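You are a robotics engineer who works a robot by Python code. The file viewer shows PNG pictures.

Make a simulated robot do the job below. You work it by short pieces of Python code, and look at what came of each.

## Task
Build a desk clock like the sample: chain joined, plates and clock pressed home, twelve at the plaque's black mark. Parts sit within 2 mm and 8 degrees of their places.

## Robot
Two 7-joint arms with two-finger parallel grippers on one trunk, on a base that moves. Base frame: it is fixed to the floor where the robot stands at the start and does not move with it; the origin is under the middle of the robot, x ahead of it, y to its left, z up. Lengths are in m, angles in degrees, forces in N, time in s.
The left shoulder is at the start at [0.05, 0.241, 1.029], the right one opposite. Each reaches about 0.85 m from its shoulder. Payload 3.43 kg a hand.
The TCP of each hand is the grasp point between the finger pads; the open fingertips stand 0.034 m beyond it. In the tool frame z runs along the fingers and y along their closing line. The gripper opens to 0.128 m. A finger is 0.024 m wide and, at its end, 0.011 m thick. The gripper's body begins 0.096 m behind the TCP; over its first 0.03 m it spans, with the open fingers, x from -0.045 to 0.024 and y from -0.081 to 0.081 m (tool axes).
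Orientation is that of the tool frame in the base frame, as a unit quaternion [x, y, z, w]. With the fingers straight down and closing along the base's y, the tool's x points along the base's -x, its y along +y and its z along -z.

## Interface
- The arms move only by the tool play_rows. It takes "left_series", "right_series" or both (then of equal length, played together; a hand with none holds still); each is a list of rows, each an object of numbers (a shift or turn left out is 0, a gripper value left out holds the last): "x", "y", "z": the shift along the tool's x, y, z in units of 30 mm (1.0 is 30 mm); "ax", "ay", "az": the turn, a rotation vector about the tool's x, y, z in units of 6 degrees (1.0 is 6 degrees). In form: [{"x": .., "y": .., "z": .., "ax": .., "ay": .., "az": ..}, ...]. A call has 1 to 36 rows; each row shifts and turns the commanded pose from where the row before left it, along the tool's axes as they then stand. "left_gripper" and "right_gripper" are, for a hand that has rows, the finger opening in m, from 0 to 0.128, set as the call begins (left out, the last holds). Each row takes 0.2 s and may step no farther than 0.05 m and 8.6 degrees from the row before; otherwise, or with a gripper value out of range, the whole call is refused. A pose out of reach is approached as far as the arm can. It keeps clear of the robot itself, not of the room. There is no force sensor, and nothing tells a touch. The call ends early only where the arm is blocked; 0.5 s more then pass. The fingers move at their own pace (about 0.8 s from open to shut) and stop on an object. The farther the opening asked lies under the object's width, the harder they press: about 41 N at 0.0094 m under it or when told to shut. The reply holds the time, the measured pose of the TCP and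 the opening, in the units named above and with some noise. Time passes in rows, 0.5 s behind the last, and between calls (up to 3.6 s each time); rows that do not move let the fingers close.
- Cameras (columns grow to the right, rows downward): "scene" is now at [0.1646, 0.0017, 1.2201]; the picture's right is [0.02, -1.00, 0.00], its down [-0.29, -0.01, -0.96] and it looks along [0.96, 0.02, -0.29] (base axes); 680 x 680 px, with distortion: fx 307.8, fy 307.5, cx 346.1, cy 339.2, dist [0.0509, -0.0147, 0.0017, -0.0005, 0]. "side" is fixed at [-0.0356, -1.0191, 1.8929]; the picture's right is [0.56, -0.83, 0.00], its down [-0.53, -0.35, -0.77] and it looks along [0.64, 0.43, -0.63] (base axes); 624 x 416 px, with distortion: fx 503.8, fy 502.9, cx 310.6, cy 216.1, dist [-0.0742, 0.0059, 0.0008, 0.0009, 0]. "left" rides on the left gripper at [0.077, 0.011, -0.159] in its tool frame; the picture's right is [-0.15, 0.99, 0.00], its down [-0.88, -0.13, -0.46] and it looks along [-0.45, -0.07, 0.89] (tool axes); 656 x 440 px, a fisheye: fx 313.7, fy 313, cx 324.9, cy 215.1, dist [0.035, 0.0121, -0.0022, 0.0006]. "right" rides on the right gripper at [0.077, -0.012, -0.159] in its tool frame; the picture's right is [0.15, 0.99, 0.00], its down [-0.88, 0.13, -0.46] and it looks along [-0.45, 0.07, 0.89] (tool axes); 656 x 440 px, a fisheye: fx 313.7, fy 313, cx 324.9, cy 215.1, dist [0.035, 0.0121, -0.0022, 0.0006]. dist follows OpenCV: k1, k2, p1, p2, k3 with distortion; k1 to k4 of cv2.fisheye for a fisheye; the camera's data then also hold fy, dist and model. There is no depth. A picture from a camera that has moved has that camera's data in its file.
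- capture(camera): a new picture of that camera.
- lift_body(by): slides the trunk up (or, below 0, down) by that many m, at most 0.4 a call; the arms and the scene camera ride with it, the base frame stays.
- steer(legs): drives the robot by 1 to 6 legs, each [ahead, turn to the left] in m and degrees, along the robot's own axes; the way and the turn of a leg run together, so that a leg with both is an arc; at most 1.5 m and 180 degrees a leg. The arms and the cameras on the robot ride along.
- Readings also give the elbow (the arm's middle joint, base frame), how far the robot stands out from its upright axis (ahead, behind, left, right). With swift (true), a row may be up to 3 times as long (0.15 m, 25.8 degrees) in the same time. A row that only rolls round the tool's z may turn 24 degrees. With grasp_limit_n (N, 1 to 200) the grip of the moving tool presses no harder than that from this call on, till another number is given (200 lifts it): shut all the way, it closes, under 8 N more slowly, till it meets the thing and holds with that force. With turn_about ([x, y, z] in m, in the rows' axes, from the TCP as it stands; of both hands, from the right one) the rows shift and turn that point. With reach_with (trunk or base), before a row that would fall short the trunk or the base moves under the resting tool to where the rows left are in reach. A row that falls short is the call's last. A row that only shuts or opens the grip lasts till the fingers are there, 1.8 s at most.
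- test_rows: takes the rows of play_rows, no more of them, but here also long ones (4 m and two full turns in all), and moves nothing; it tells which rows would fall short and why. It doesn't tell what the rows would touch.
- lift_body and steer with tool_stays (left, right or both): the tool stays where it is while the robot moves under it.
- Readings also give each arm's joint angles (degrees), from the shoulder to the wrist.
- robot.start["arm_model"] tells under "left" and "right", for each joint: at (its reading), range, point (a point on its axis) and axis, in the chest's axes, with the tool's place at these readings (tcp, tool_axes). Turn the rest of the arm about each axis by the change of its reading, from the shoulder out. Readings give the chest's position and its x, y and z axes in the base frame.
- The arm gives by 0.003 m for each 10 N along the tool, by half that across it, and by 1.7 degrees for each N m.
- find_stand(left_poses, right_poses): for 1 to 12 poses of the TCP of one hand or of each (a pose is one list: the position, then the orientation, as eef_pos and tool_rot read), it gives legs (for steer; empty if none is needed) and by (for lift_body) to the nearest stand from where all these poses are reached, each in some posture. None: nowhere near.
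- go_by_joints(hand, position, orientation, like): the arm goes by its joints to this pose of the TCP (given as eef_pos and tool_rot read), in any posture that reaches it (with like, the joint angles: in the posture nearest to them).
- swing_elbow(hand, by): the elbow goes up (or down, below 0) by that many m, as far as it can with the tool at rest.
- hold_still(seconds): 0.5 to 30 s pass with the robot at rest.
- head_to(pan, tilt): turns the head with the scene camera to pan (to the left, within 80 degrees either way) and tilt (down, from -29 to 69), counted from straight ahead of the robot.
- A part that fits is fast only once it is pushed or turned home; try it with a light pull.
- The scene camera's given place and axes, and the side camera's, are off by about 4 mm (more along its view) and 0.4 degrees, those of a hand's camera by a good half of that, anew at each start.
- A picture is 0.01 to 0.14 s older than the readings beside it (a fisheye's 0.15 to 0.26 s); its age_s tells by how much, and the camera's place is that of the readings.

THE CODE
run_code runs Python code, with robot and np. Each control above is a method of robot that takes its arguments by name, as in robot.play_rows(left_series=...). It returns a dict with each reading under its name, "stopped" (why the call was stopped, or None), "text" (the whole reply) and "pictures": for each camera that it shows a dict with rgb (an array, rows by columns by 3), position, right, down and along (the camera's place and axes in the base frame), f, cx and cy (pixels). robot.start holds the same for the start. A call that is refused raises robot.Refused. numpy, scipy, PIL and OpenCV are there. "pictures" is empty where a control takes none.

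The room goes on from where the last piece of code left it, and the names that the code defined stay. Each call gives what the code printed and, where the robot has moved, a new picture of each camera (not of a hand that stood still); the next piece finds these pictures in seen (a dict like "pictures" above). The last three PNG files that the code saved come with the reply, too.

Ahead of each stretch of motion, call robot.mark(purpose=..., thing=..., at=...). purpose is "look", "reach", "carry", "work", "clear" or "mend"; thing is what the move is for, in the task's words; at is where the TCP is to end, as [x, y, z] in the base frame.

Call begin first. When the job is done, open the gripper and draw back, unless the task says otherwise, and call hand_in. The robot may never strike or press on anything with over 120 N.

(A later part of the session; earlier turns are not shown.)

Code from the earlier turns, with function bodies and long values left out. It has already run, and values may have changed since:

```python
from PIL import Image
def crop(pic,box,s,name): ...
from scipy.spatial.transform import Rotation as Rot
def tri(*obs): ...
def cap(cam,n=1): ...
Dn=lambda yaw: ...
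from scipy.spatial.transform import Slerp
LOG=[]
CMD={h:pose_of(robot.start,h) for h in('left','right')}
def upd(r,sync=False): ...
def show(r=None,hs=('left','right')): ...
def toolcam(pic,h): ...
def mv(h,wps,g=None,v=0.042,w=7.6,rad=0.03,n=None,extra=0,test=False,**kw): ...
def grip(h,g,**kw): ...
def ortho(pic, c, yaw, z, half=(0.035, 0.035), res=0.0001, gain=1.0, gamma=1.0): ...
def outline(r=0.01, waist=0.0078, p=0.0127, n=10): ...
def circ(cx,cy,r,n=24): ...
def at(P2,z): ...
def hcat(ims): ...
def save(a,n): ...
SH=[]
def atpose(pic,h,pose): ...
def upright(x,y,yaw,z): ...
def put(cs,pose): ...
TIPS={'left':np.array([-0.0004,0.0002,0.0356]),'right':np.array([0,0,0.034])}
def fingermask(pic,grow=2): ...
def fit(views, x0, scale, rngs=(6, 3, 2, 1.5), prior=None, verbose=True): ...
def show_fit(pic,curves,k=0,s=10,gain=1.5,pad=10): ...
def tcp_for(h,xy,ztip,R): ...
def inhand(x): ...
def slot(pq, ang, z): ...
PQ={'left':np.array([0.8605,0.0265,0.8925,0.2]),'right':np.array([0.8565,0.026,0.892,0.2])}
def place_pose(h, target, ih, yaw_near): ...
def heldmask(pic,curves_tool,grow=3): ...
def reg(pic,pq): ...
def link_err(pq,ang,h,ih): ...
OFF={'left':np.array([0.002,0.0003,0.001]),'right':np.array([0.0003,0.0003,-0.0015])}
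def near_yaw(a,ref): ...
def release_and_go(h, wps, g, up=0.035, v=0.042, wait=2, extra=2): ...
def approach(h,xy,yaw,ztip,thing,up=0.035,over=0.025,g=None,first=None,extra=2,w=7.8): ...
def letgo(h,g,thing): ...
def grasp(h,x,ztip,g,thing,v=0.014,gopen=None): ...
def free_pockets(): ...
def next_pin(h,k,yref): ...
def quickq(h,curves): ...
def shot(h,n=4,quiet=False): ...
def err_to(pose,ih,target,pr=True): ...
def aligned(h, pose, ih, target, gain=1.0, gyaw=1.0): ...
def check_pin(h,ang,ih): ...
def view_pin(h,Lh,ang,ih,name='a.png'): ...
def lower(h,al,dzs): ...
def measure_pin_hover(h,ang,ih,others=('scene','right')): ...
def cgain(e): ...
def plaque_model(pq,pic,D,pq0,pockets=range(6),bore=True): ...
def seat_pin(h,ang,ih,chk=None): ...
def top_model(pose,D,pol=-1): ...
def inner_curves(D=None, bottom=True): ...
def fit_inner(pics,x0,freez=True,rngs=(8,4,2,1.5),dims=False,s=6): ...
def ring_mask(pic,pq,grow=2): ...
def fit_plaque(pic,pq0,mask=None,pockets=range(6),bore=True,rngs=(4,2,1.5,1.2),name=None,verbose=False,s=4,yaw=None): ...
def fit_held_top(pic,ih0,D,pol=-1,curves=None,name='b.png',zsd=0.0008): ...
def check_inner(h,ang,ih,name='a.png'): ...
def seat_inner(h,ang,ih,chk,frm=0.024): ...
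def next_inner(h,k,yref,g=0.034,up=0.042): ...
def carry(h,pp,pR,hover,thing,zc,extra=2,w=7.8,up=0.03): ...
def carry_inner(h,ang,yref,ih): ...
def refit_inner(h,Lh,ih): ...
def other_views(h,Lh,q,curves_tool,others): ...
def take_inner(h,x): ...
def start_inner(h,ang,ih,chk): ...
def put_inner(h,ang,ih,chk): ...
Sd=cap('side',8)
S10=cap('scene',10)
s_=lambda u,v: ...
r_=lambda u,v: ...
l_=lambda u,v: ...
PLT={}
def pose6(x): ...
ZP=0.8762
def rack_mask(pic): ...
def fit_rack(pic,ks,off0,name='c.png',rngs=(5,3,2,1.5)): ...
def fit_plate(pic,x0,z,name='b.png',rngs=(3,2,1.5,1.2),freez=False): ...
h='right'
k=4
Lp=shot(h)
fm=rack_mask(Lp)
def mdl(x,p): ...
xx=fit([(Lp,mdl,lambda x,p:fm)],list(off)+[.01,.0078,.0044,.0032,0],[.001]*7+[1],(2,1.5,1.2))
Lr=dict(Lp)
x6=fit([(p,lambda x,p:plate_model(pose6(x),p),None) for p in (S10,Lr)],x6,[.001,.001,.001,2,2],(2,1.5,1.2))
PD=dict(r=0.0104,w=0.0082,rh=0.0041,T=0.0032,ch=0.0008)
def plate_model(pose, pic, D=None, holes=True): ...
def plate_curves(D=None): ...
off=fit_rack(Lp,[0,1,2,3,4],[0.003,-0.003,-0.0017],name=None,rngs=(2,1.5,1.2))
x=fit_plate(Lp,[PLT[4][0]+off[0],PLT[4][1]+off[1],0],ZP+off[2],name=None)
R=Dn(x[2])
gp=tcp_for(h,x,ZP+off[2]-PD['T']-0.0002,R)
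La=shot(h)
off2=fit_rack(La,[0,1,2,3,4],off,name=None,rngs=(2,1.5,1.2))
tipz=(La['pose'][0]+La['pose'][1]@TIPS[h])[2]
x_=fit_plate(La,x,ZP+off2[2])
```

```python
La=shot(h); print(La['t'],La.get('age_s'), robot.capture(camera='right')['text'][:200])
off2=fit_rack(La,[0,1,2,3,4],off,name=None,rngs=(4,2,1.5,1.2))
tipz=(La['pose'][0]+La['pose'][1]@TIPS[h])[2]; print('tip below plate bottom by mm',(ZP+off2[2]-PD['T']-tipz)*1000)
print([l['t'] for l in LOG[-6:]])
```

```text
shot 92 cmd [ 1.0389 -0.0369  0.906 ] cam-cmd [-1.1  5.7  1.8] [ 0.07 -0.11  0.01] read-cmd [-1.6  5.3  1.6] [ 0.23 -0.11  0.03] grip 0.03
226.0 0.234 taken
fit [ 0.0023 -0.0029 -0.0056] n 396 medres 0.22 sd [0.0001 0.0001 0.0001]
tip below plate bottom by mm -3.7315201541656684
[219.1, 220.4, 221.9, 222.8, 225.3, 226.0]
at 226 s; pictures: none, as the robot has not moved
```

```python
upd(robot.hold_still(seconds=0.5))
La=shot(h); off2=fit_rack(La,[0,1,2,3,4],off,name=None,rngs=(4,2,1.5,1.2))
tipz=(La['pose'][0]+La['pose'][1]@TIPS[h])[2]; print('tip below plate bottom by mm',(ZP+off2[2]-PD['T']-tipz)*1000)
x_=fit_plate(La,x,ZP+off2[2]); pt=La['pose'][1].T@(np.r_[x_[:2],ZP+off2[2]]-La['pose'][0]); print('plate in tool',pt)
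if abs(ZP+off2[2]-PD['T']-tipz-0.0002)<0.0006:
    r=grip(h,0.008); print('grip',r[h+'_grip_width']); upd(robot.hold_still(seconds=0.5)); Lb=shot(h); crop(Lb,(280,130,380,240),8,'a.png')
```

```text
shot 93 cmd [ 1.0389 -0.0369  0.906 ] cam-cmd [-1.1  5.6  2.1] [ 0.08 -0.13  0.  ] read-cmd [-1.6  5.2  2. ] [ 0.23 -0.11  0.03] grip 0.03
fit [ 0.0029 -0.003  -0.0016] n 394 medres 0.21 sd [0.0001 0.0001 0.0001]
tip below plate bottom by mm 0.30216481533928974
fit [ 1.0391 -0.0358 -0.0708] n 92 medres 0.14 sd [0.     0.     0.1318]
plate in tool [-0.0001  0.0011  0.0314]
grip 0.02
shot 94 cmd [ 1.0389 -0.0369  0.906 ] cam-cmd [-1.1  5.6  2.2] [ 0.08 -0.14  0.01] read-cmd [-1.6  5.2  2.1] [ 0.23 -0.11  0.03] grip 0.02
at 228 s; pictures: scene, right, side, b.png, a.png
```

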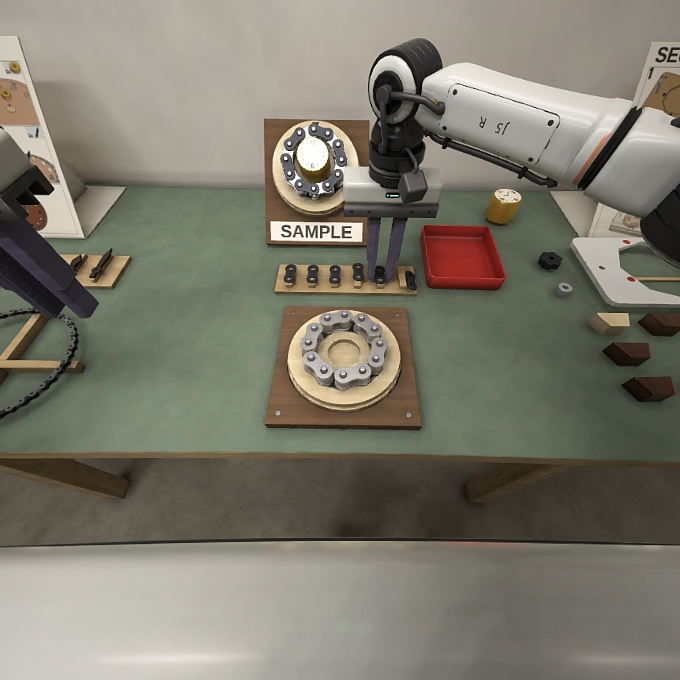

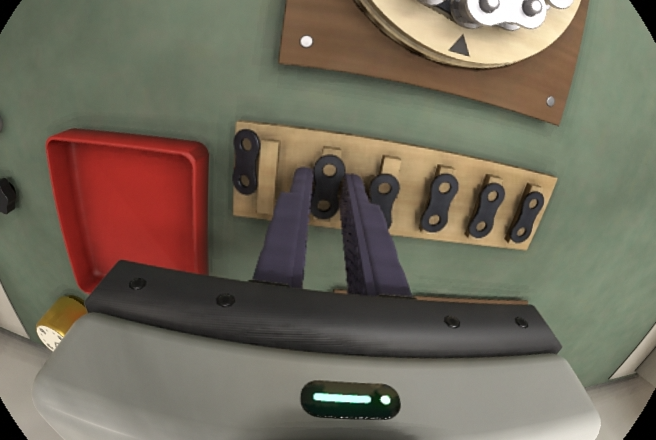

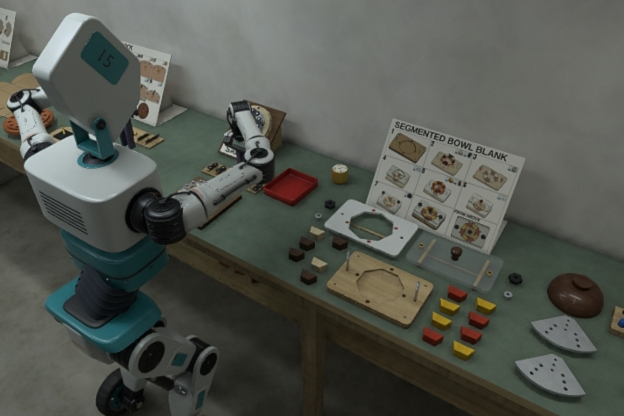

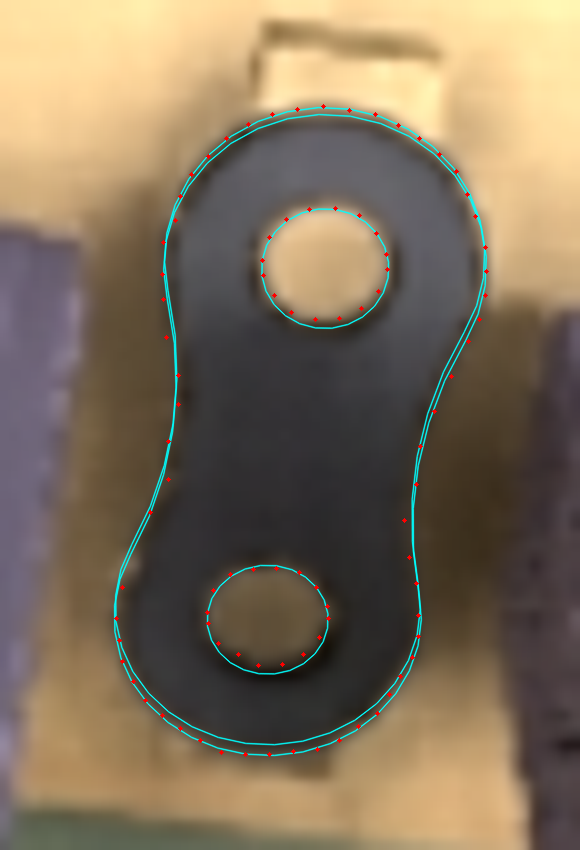

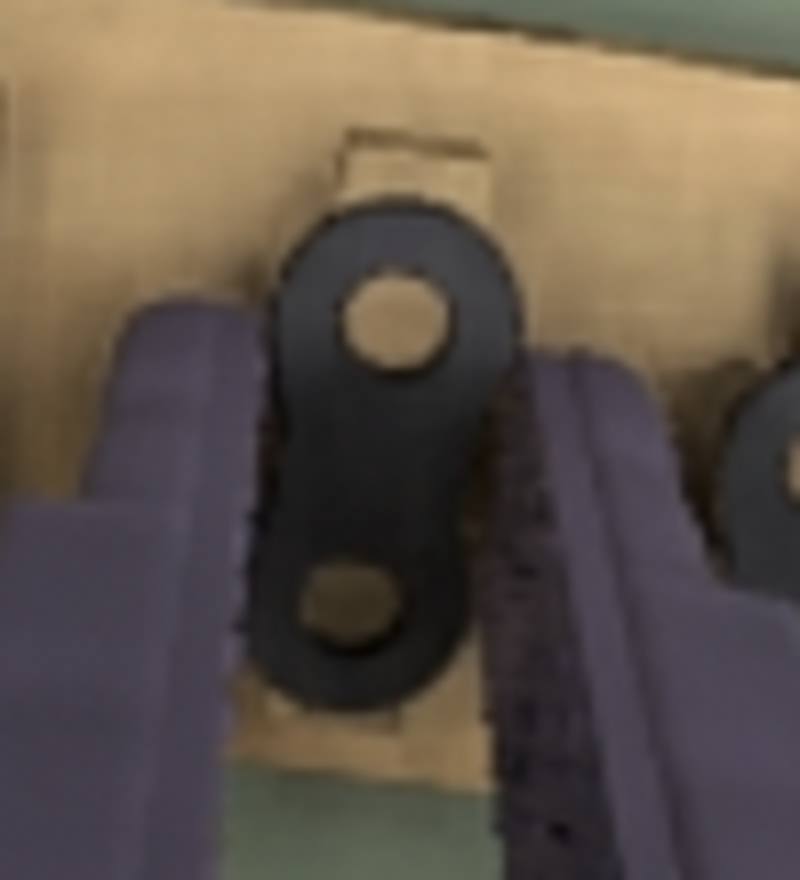

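```python
ZS=0.0254   # top of a seated plate above the plaque's top
def held_plate(pic,ih0,name='b.png',zsd=0.0002):
    T=toolcam(pic,pic['h']); fm=fingermask(pic,2); ps=lambda x:inhand(list(x)+[0])
    x=fit([(T,lambda x,p:plate_model(ps(x),p),lambda x,p:fm)],ih0[0],[.001]*3,(2.5,1.5,1.2),prior=[1,1,zsd])
    if name: save(show_fit(T,put(plate_curves(),ps(x)),s=10,gain=1.4),name)
    return ps(x)
def check_plate(h,ang,ih,name='a.png'):
    Lh=shot(h); m=heldmask(Lh,put(plate_curves(),ih),3)|ring_mask(Lh,PQ[h])
    q=fit_plaque(Lh,PQ[h],m,[],name=name,verbose=True); tg=slot(q,ang,q[2]+ZS)
    return Lh,q,tg,err_to(Lh['pose'],ih,tg)
def carry_plate(h,ang,yref,ih):
    pp,pR=place_pose(h,slot(PQ[h],ang,PQ[h][2]+ZS),ih,yref)
    r=carry(h,pp,pR,0.0115,'plate onto two pins',pp[2]+0.032,extra=4)
    if r[h+'_grip_width']<0.018: print('EMPTY HAND',r[h+'_grip_width']); return None
    chk=check_plate(h,ang,ih); PQ[h]=chk[1]; return chk
IH=held_plate(Lb,inhand(list(pt)+[0])); print(IH[0])
ang=-75; chk=carry_plate(h,ang,15,IH); show()
if chk: IH1=held_plate(chk[0],IH,zsd=0.002)
```

```text
fit [-0.      0.0011  0.0315] n 62 medres 0.13 sd [0.0001 0.     0.0002]
[-0.      0.0011  0.0315]
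EMPTY HAND 0.0078
t 230.7 stopped None base [0.4784, 0.0135, 1.0] chest [0.4776, 0.0173, 1.1307] out [0.439, 0.28, 0.583, 0.392]
left [0.8528 0.3357 1.0163] yaw 1.15 err mm [-1.2  1.3 -3.7] deg [0.11 0.12 0.45] grip 0.0243 [108.3, 67.6, -87.7, 115.4, 104.9, -104.4, 49.9]
right [ 0.8715 -0.0186  0.957 ] yaw 15.17 err mm [-3.2  3.4 -0.6] deg [ 0.03 -0.23 -0.09] grip 0.0078 [93.3, 21.5, -82.1, 105.9, -84.8, 97.9, -109.2]
at 231 s; pictures: scene, right, side, b.png
```

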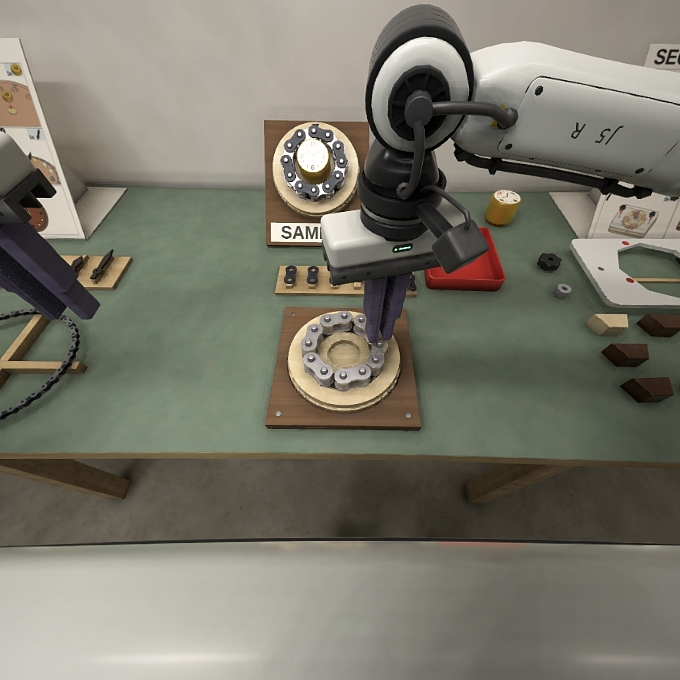

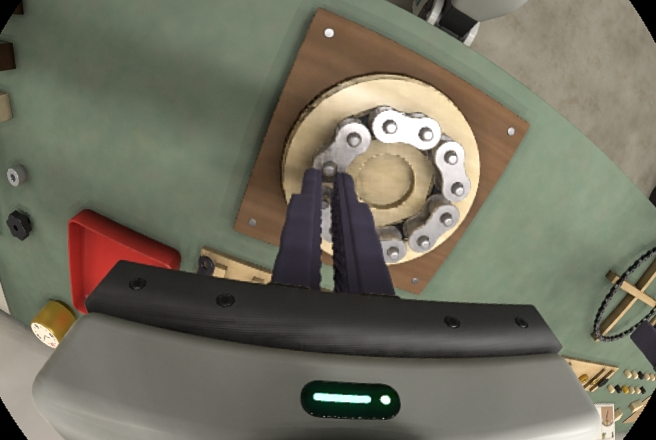

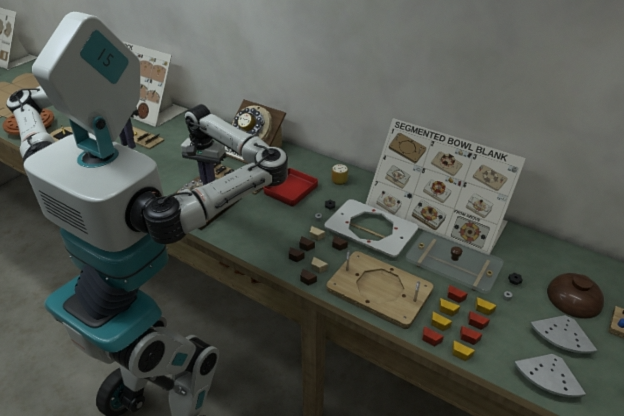

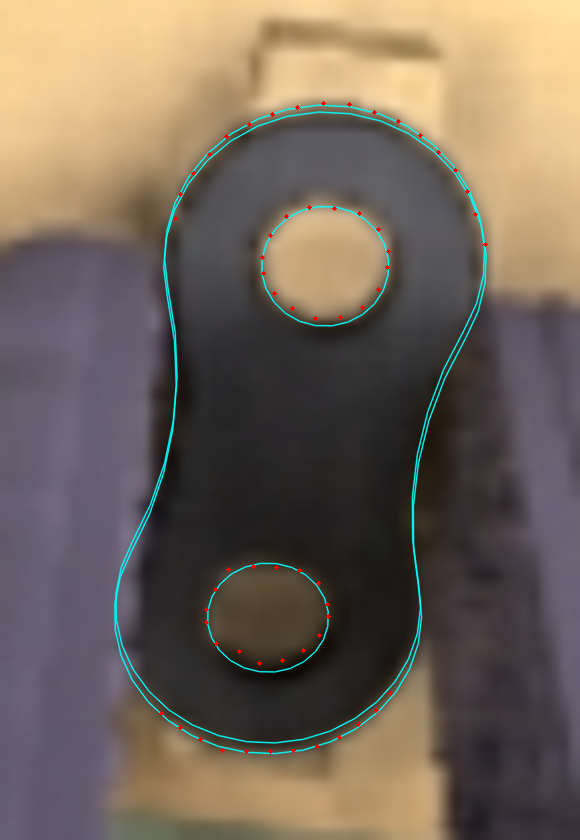

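```python
Lnow=shot('left',8); crop(Lnow,(0,240,220,350),7,'a.png')
Sx=cap('scene',8); crop(Sx,(330,250,450,330),10,'b.png')
Rn=shot('right',8); crop(Rn,(170,220,300,300),10,'c.png')
```

```text
shot 95 cmd [0.854  0.3344 1.02  ] cam-cmd [-0.1  0.3 -3.9] [-0.01  0.15  0.55] read-cmd [-1.2  1.3 -3.7] [0.11 0.12 0.45] grip 0.0243
shot 96 cmd [ 0.8747 -0.022   0.9576] cam-cmd [-3.6  5.3 -1.1] [-0.19 -0.16 -0.08] read-cmd [-3.2  3.4 -0.6] [ 0.03 -0.23 -0.09] grip 0.0078
at 231 s; pictures: a.png, b.png, c.png
```

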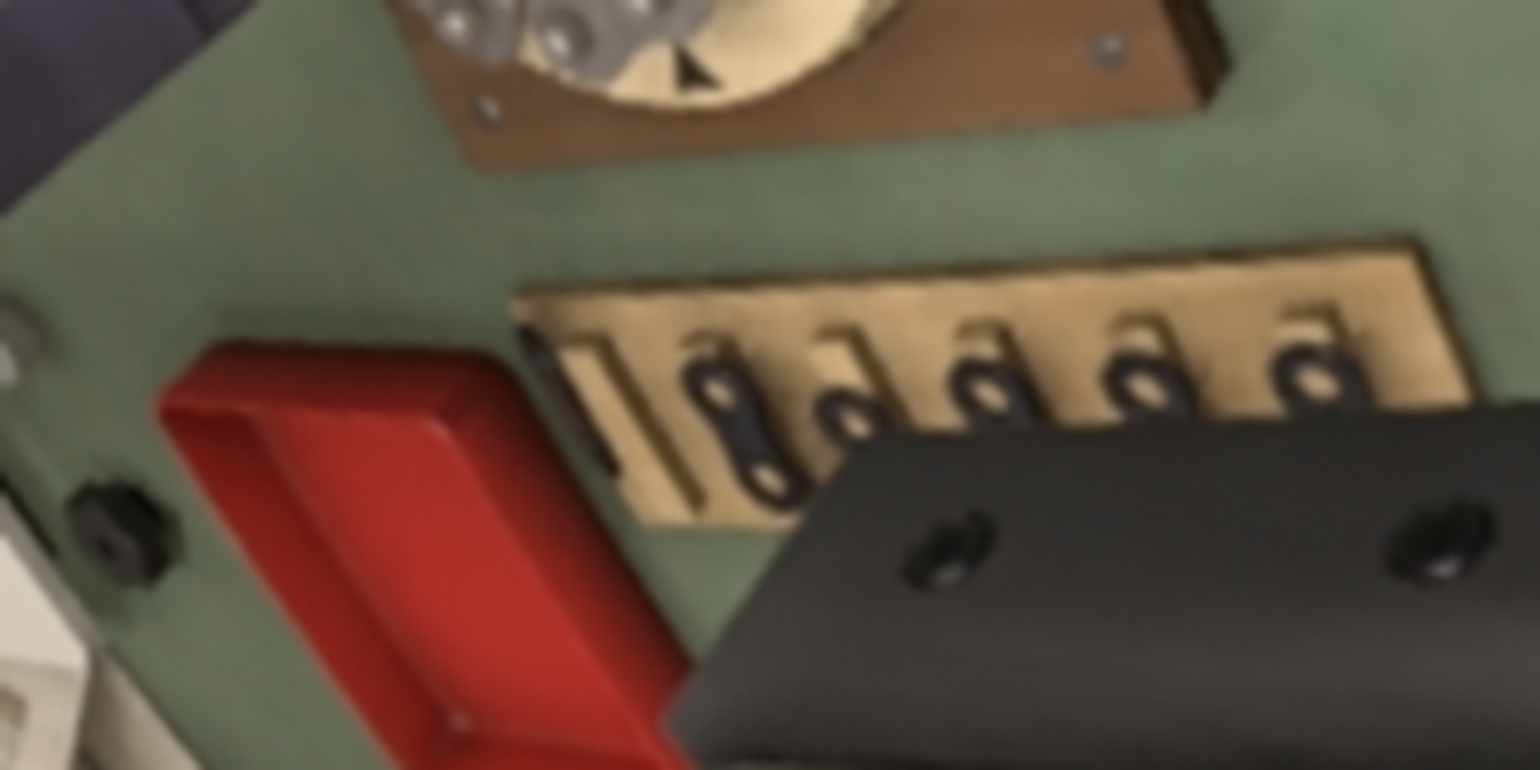

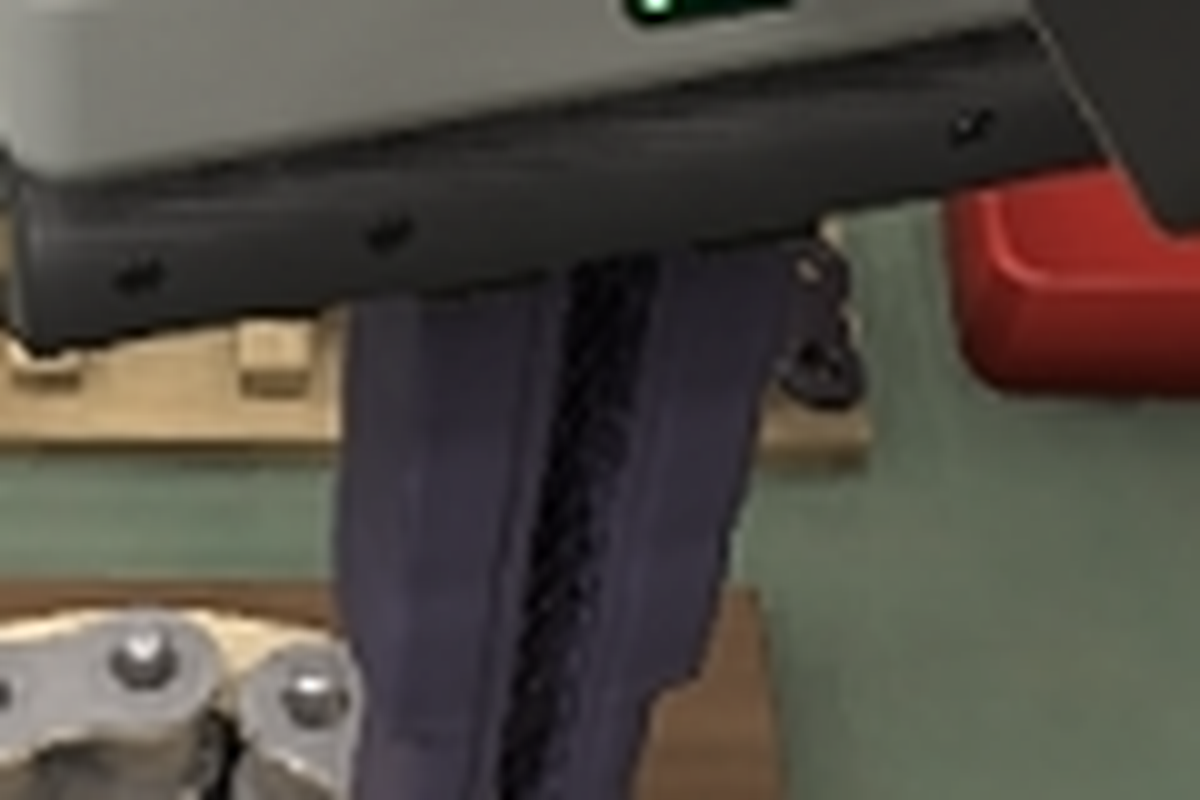

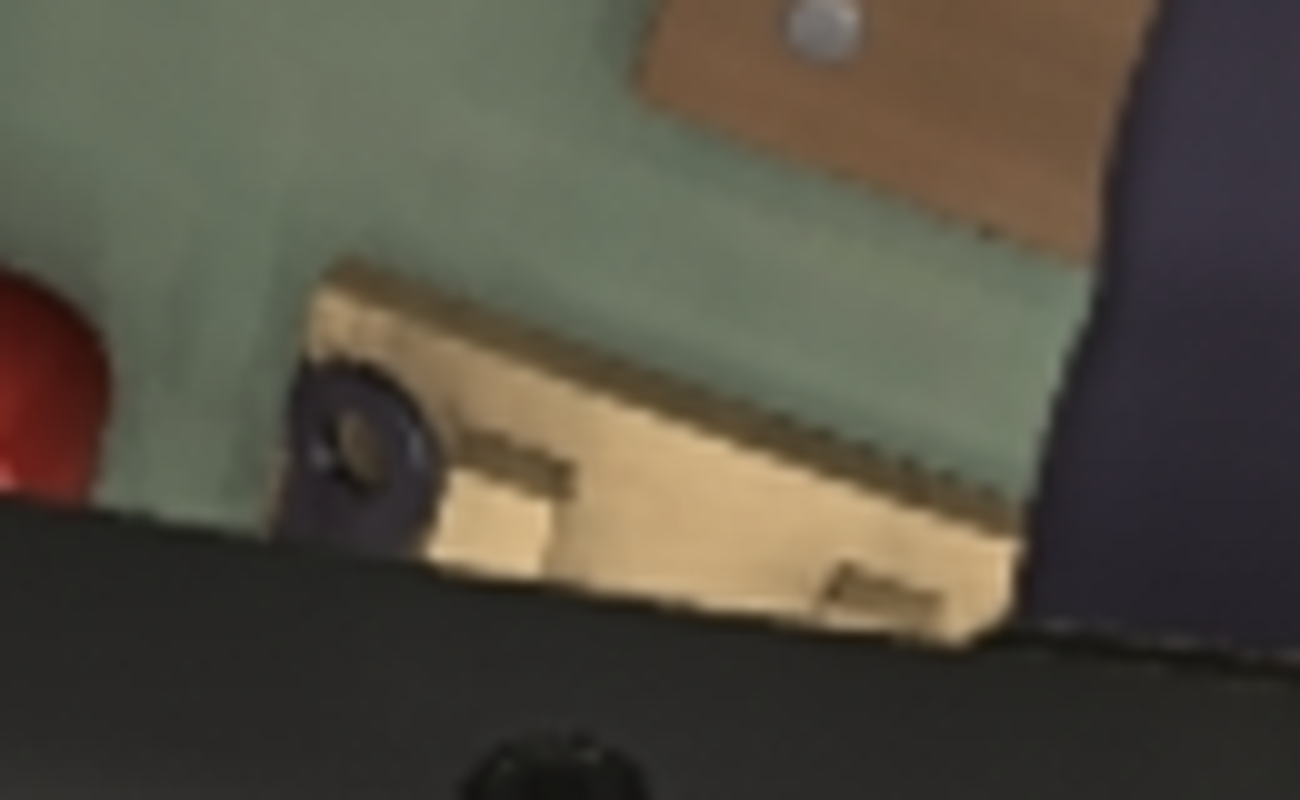

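```python
A=SH[89]; B=Lnow
f=lambda p:np.array(Image.fromarray(p['rgb']).crop((85,278,130,322)).resize((45*14,44*14),Image.BICUBIC))
d=np.clip(128+4*(B['f32']-A['f32']*B['f32'][278:322,85:130].mean()/A['f32'][278:322,85:130].mean()),0,255).astype(np.uint8)
save(hcat([f(A),f(B),f({'rgb':d})]),'a.png')
for p in (A,B):
    pp_=atpose(p,'left',p['camp']); x=fit([(pp_,lambda x,p:plate_model(upright(x[0],x[1],x[2],ZP),p),None)],[1.036,-0.033,0],[.001,.001,2],(3,2,1.5))
```

```text
fit [ 1.0392 -0.0342 -0.4517] n 78 medres 0.24 sd [0.0003 0.0002 0.9951]
fit [ 1.0372 -0.032  -1.2832] n 87 medres 0.17 sd [0.0002 0.0001 0.6088]
at 231 s; pictures: a.png
```

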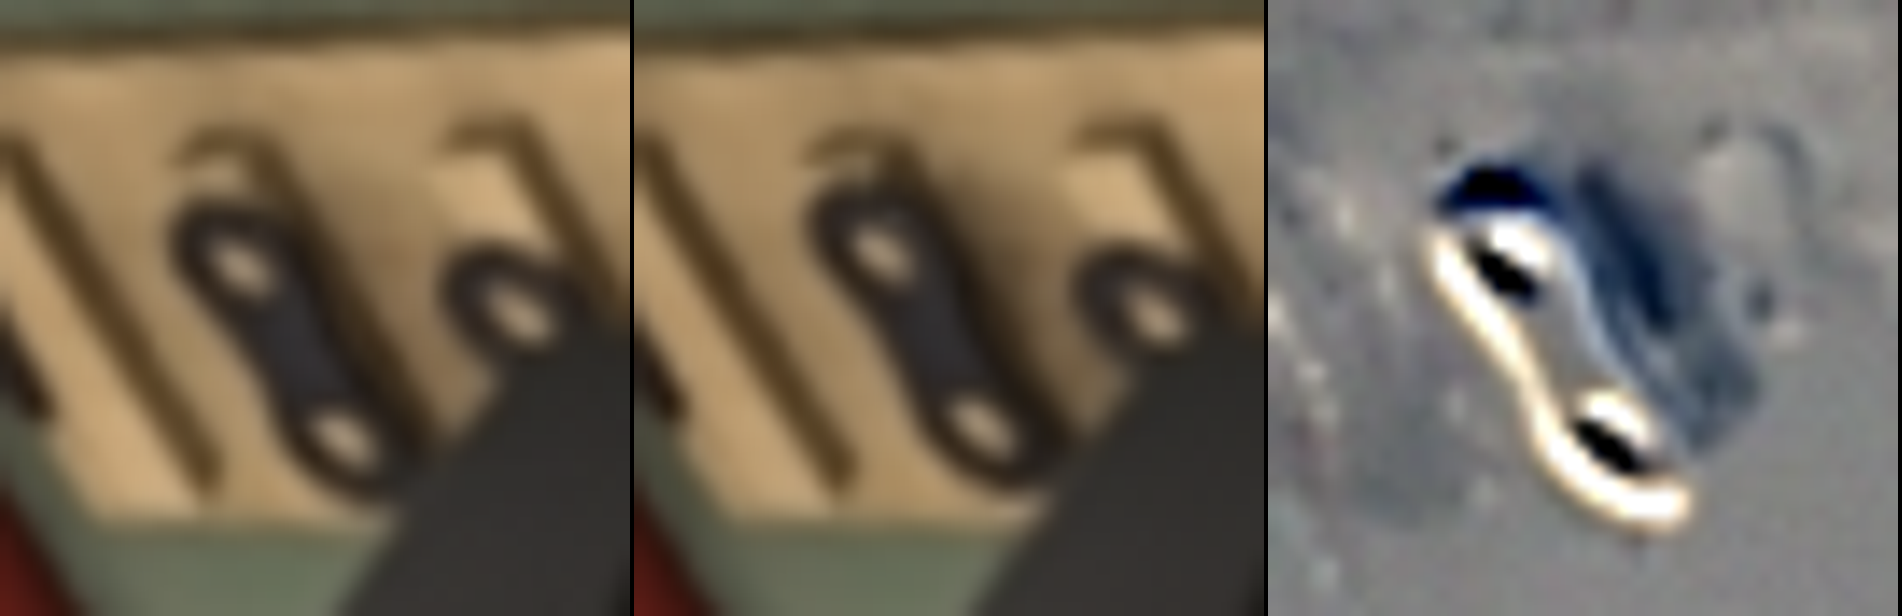

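```python
PLT[4]=PLT[4]+[-0.002,0.0022,-0.8]
def reach_plate(h,k,purpose='reach',up=0.02,g=0.030,ks=None):
    c=PLT[k][:2]+OFF[h][:2]; p0,R0=CMD[h]; R=Dn(PLT[k][2]); pre=tcp_for(h,c,ZP+OFF[h][2]+0.006,R)
    robot.mark(purpose=purpose,thing='plate',at=[float(v) for v in pre-[0,0,0.009]])
    zmid=max(p0[2]+up,pre[2]+0.03)
    mv(h,[(p0+[0,0,up],R0),(np.r_[pre[:2],zmid-0.01],R),(pre,R)],g=g,rad=0.02,w=7.8,extra=4)
    Lp=shot(h); off=fit_rack(Lp,[j for j in ks if j!=k] or [k],OFF[h],name='c.png',rngs=(4,2,1.5,1.2)); OFF[h]=off
    return fit_plate(Lp,[PLT[k][0]+off[0],PLT[k][1]+off[1],PLT[k][2]],ZP+off[2],rngs=(4,2,1.5,1.2))
RACK=[0,1,2,3,4]
x=reach_plate(h,4,'mend',ks=RACK); show()
```

```text
shot 97 cmd [ 1.0367 -0.0347  0.9154] cam-cmd [-0.6  4.7  0.9] [-0.16  0.02  0.15] read-cmd [-1.8  2.9  0.9] [-0.23  0.12  0.11] grip 0.03
fit [ 0.0023 -0.0013  0.0001] n 300 medres 0.19 sd [0.0001 0.0001 0.0001]
fit [ 1.0367 -0.0318 -0.7535] n 93 medres 0.17 sd [0.     0.     0.1732]
t 233.0 stopped None base [0.4784, 0.0135, 1.0] chest [0.4776, 0.0173, 1.1307] out [0.603, 0.28, 0.583, 0.349]
left [0.8528 0.3357 1.0162] yaw 1.15 err mm [-1.2  1.3 -3.8] deg [0.11 0.12 0.45] grip 0.0243 [108.3, 67.6, -87.7, 115.4, 104.9, -104.4, 49.9]
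right [ 1.0349 -0.0318  0.9163] yaw -0.69 err mm [-1.8  2.9  0.9] deg [-0.23  0.12  0.11] grip 0.03 [90.2, 11.8, -85.9, 64.5, -91.6, 93.8, -125.5]
at 233 s; pictures: scene, right, side, c.png, b.png
```

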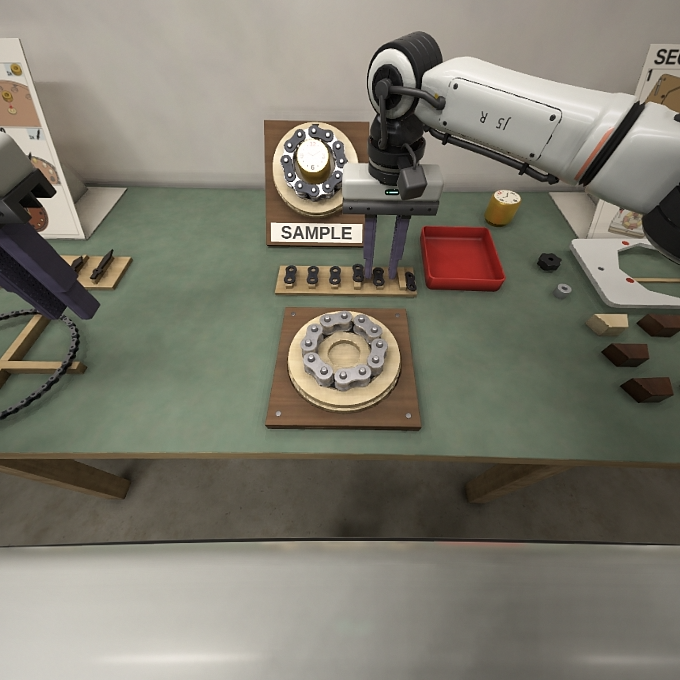

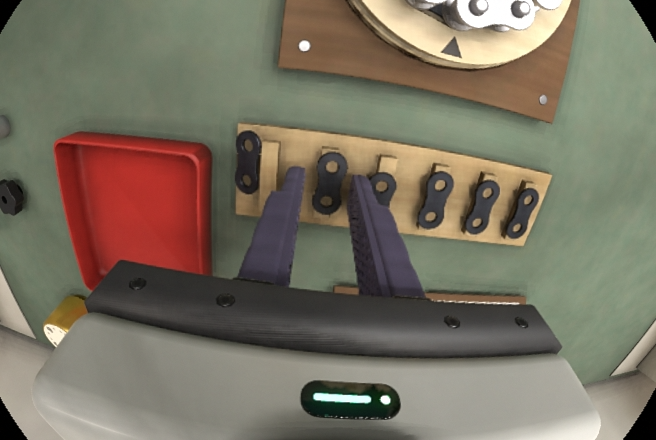

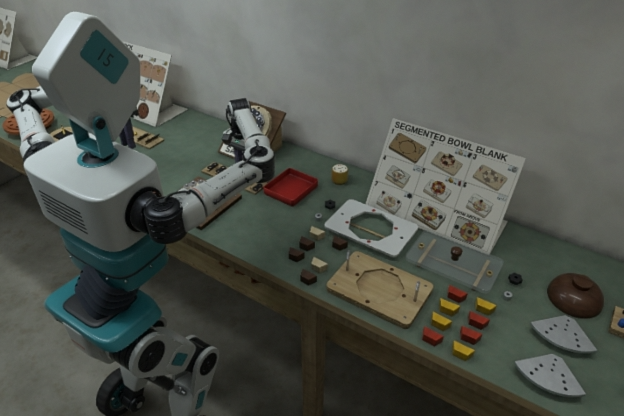

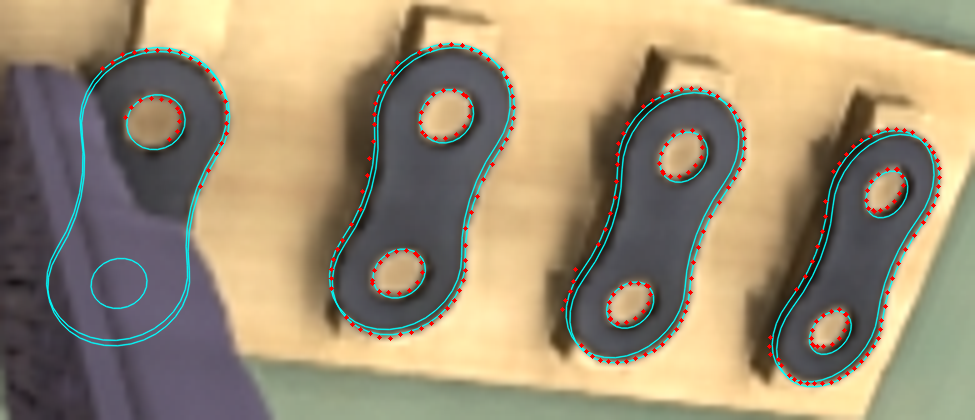

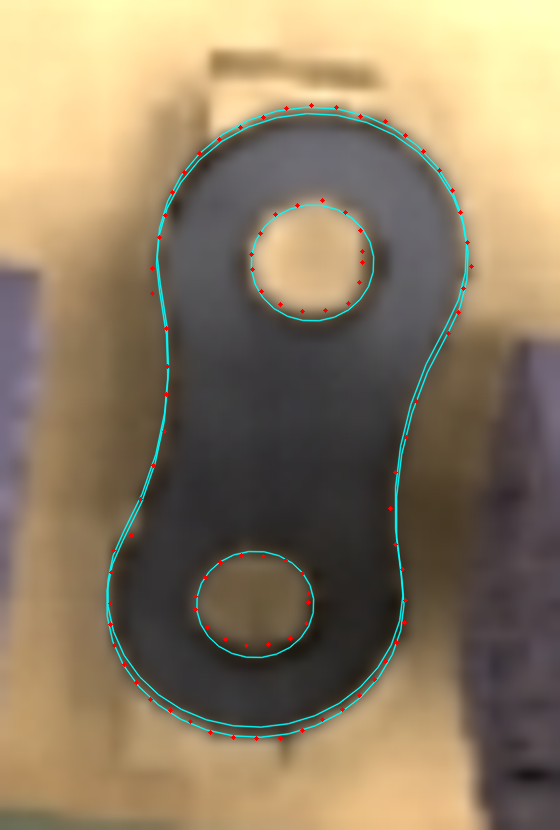

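```python
def take_plate(h,x,k,deep=0.0008,purpose='reach'):
    off=OFF[h]; R=Dn(x[2]); gp=tcp_for(h,x,ZP+off[2]-PD['T']-deep,R); robot.mark(purpose=purpose,thing='plate',at=[float(v) for v in gp])
    mv(h,[(np.r_[gp[:2],CMD[h][0][2]-0.003],R),(gp,R)],v=0.008,rad=0.002,extra=1)
    r=grip(h,0.008); upd(robot.hold_still(seconds=0.5)); Lb=shot(h)
    o2=fit_rack(Lb,[j for j in RACK if j!=k] or [k],off,name=None,rngs=(3,2,1.5,1.2))
    pt=Lb['pose'][1].T@(np.r_[x[:2],ZP+o2[2]]-Lb['pose'][0]); ih=held_plate(Lb,inhand(list(pt)+[0]))
    print('grip',Lb['grip'],'plate in tool',ih[0],'tips beyond its underside %.2f mm'%((TIPS[h][2]-ih[0][2]-PD['T'])*1000)); return ih
IH=take_plate(h,x,4,purpose='mend')
robot.mark(purpose='carry',thing='plate onto two pins',at=[0.8747,-0.022,0.946])
r=lower(h,CMD[h],[0.002,0.006,0.013,0.022,0.022,0.022]); show(hs=[h]); Lc=shot(h); crop(Lc,(280,130,380,240),8,'a.png')
```

```text
shot 98 cmd [ 1.0366 -0.0328  0.9073] cam-cmd [-1.1  4.5  1.1] [-0.18  0.13  0.05] read-cmd [-3.1  4.4  1.8] [-0.11  0.12  0.07] grip 0.0202
fit [ 0.0021 -0.0013 -0.001 ] n 272 medres 0.15 sd [0.0001 0.0001 0.0001]
fit [0.0001 0.0011 0.032 ] n 60 medres 0.14 sd [0.0001 0.     0.0001]
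grip 0.0202 plate in tool [0.0001 0.0011 0.032 ] tips beyond its underside -0.27 mm
t 236.3 stopped None base [0.4784, 0.0135, 1.0] chest [0.4776, 0.0172, 1.1307] out [0.602, 0.28, 0.583, 0.349]
right [ 1.0335 -0.0294  0.9298] yaw -0.69 err mm [-3.1  3.4  0.5] deg [-0.11  0.12  0.07] grip 0.0202 [91.4, 11.5, -85.3, 64.2, -90.8, 95.1, -125.5]
shot 99 cmd [ 1.0366 -0.0328  0.9293] cam-cmd [-2.8  2.4  1.1] [-0.07  0.03  0.01] read-cmd [-3.1  3.4  0.5] [-0.11  0.12  0.07] grip 0.0202
at 236 s; pictures: scene, right, side, b.png, a.png
```

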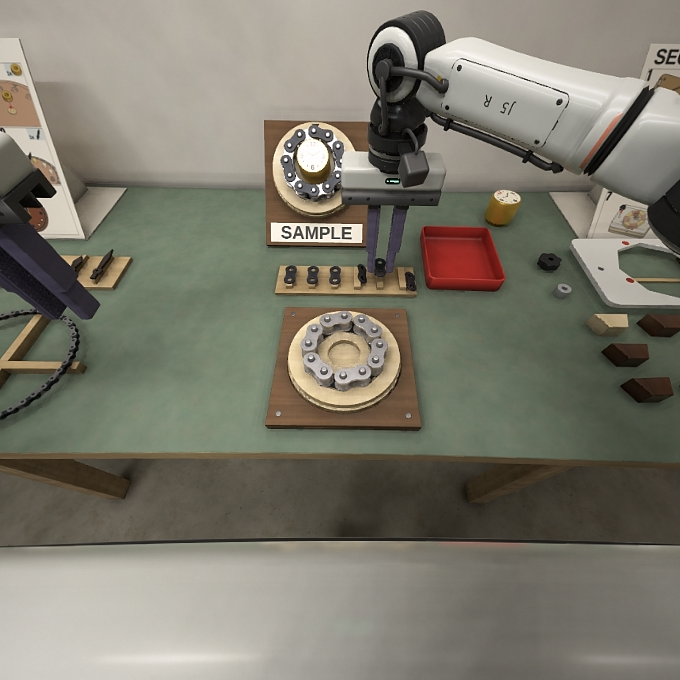

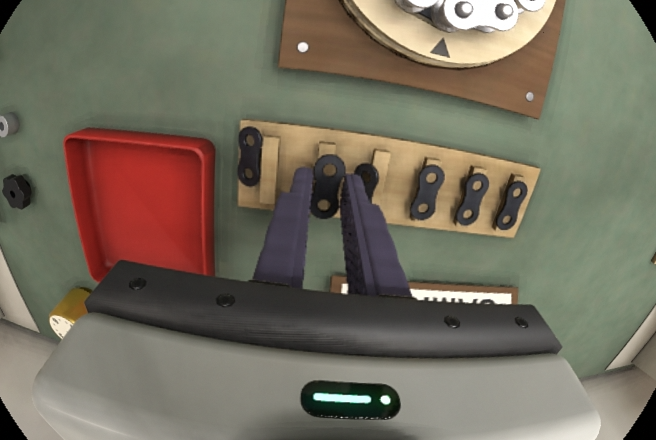

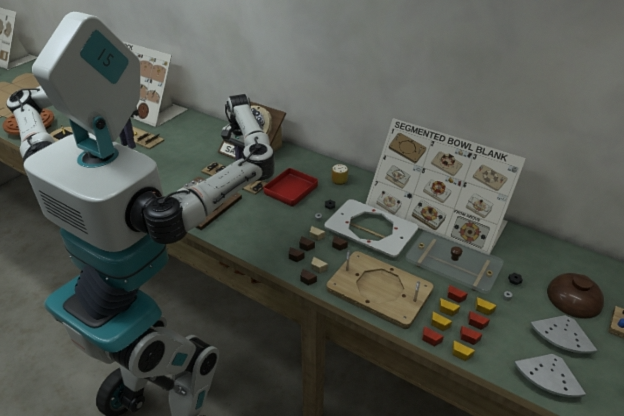

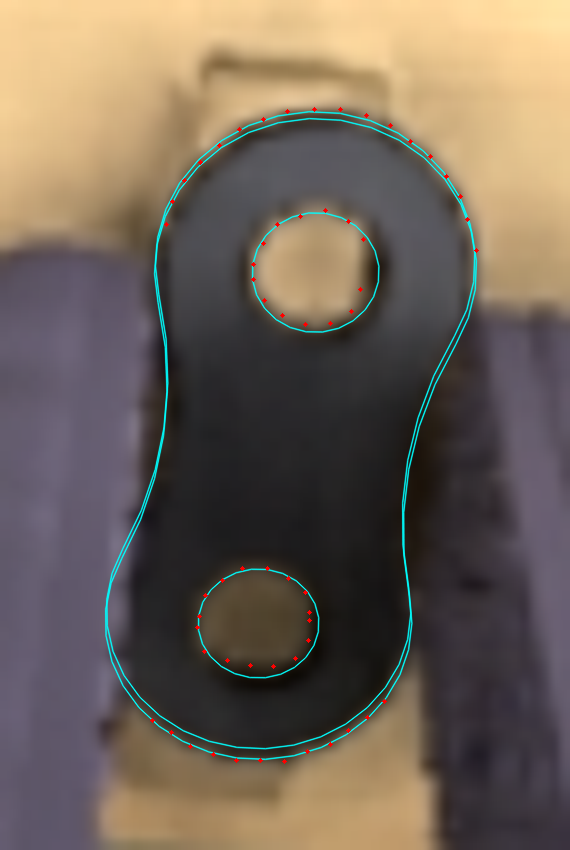

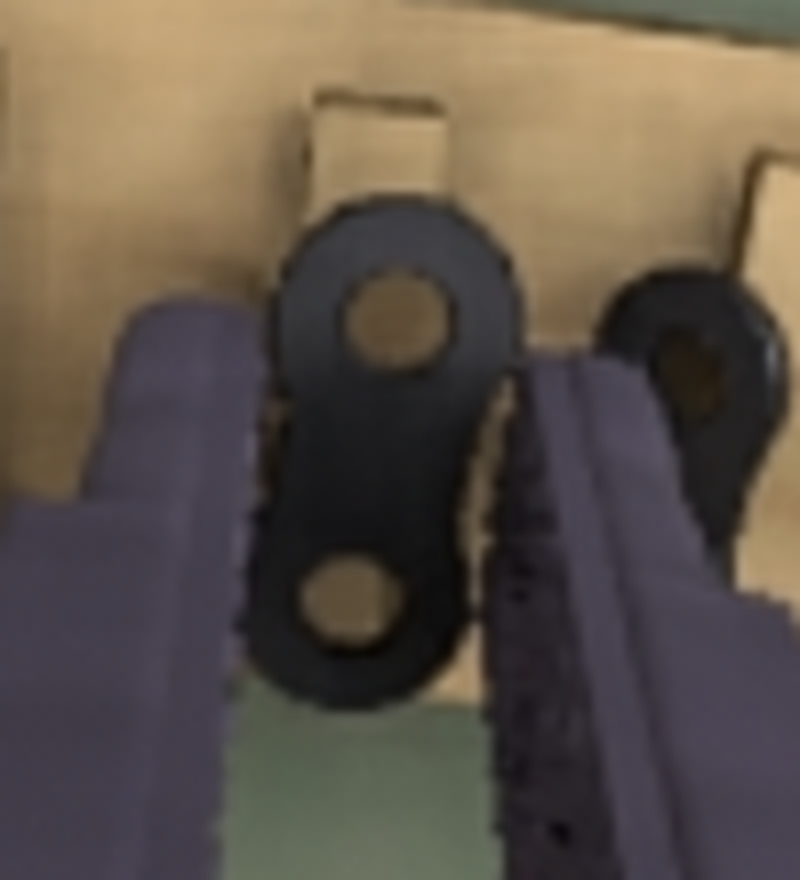

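```python
RACK=[0,1,2]
IH=held_plate(Lc,IH)
def carry_plate(h,ang,yref,ih,hover=0.0115):
    pp,pR=place_pose(h,slot(PQ[h],ang,PQ[h][2]+ZS),ih,yref); p0,R0=CMD[h]; zc=pp[2]+0.030
    robot.mark(purpose='carry',thing='plate onto two pins',at=[float(v) for v in pp])
    a=np.r_[p0[:2]+(pp-p0)[:2]*0.12,zc]; Ra=Slerp([0,1],Rot.from_matrix([R0,pR]))(0.12).as_matrix()
    r=mv(h,[(a,Ra),(np.r_[pp[:2],zc],pR),(pp+[0,0,hover],pR)],rad=0.02,v=0.036,w=7.8,extra=4)
    if r[h+'_grip_width']<0.018: print('EMPTY HAND',r[h+'_grip_width']); return None
    chk=check_plate(h,ang,ih); PQ[h]=chk[1]; return chk
ang=-75; chk=carry_plate(h,ang,15,IH); show(hs=[h])
if chk: IH1=held_plate(chk[0],IH,zsd=0.002); crop(chk[0],(280,130,380,240),8,'c.png')
```

```text
fit [-0.      0.0011  0.032 ] n 62 medres 0.17 sd [0.0001 0.0001 0.0002]
shot 100 cmd [ 0.8747 -0.0221  0.9581] cam-cmd [-1.   3.7  1.8] [-0.07  0.07 -0.36] read-cmd [-2.2  3.6  1.4] [ 0.23  0.03 -0.2 ] grip 0.0202
fit [0.8629 0.0254 0.8888 0.25  ] n 109 medres 0.14 sd [0.     0.     0.0001 0.181 ]
  part vs place: along -1.07, inward -0.39, up 11.85 mm, turn -0.35; tilt [0.09 0.05]
t 238.8 stopped None base [0.4784, 0.0135, 1.0] chest [0.4776, 0.0173, 1.1307] out [0.441, 0.28, 0.583, 0.393]
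right [ 0.8725 -0.0185  0.9595] yaw 15.06 err mm [-2.2  3.6  1.4] deg [ 0.23  0.03 -0.2 ] grip 0.0202 [92.7, 21.5, -81.0, 105.4, -84.7, 98.8, -109.4]
fit [-0.0005  0.0014  0.033 ] n 55 medres 0.21 sd [0.0003 0.0001 0.0006]
at 239 s; pictures: scene, right, side, a.png, b.png, c.png
```

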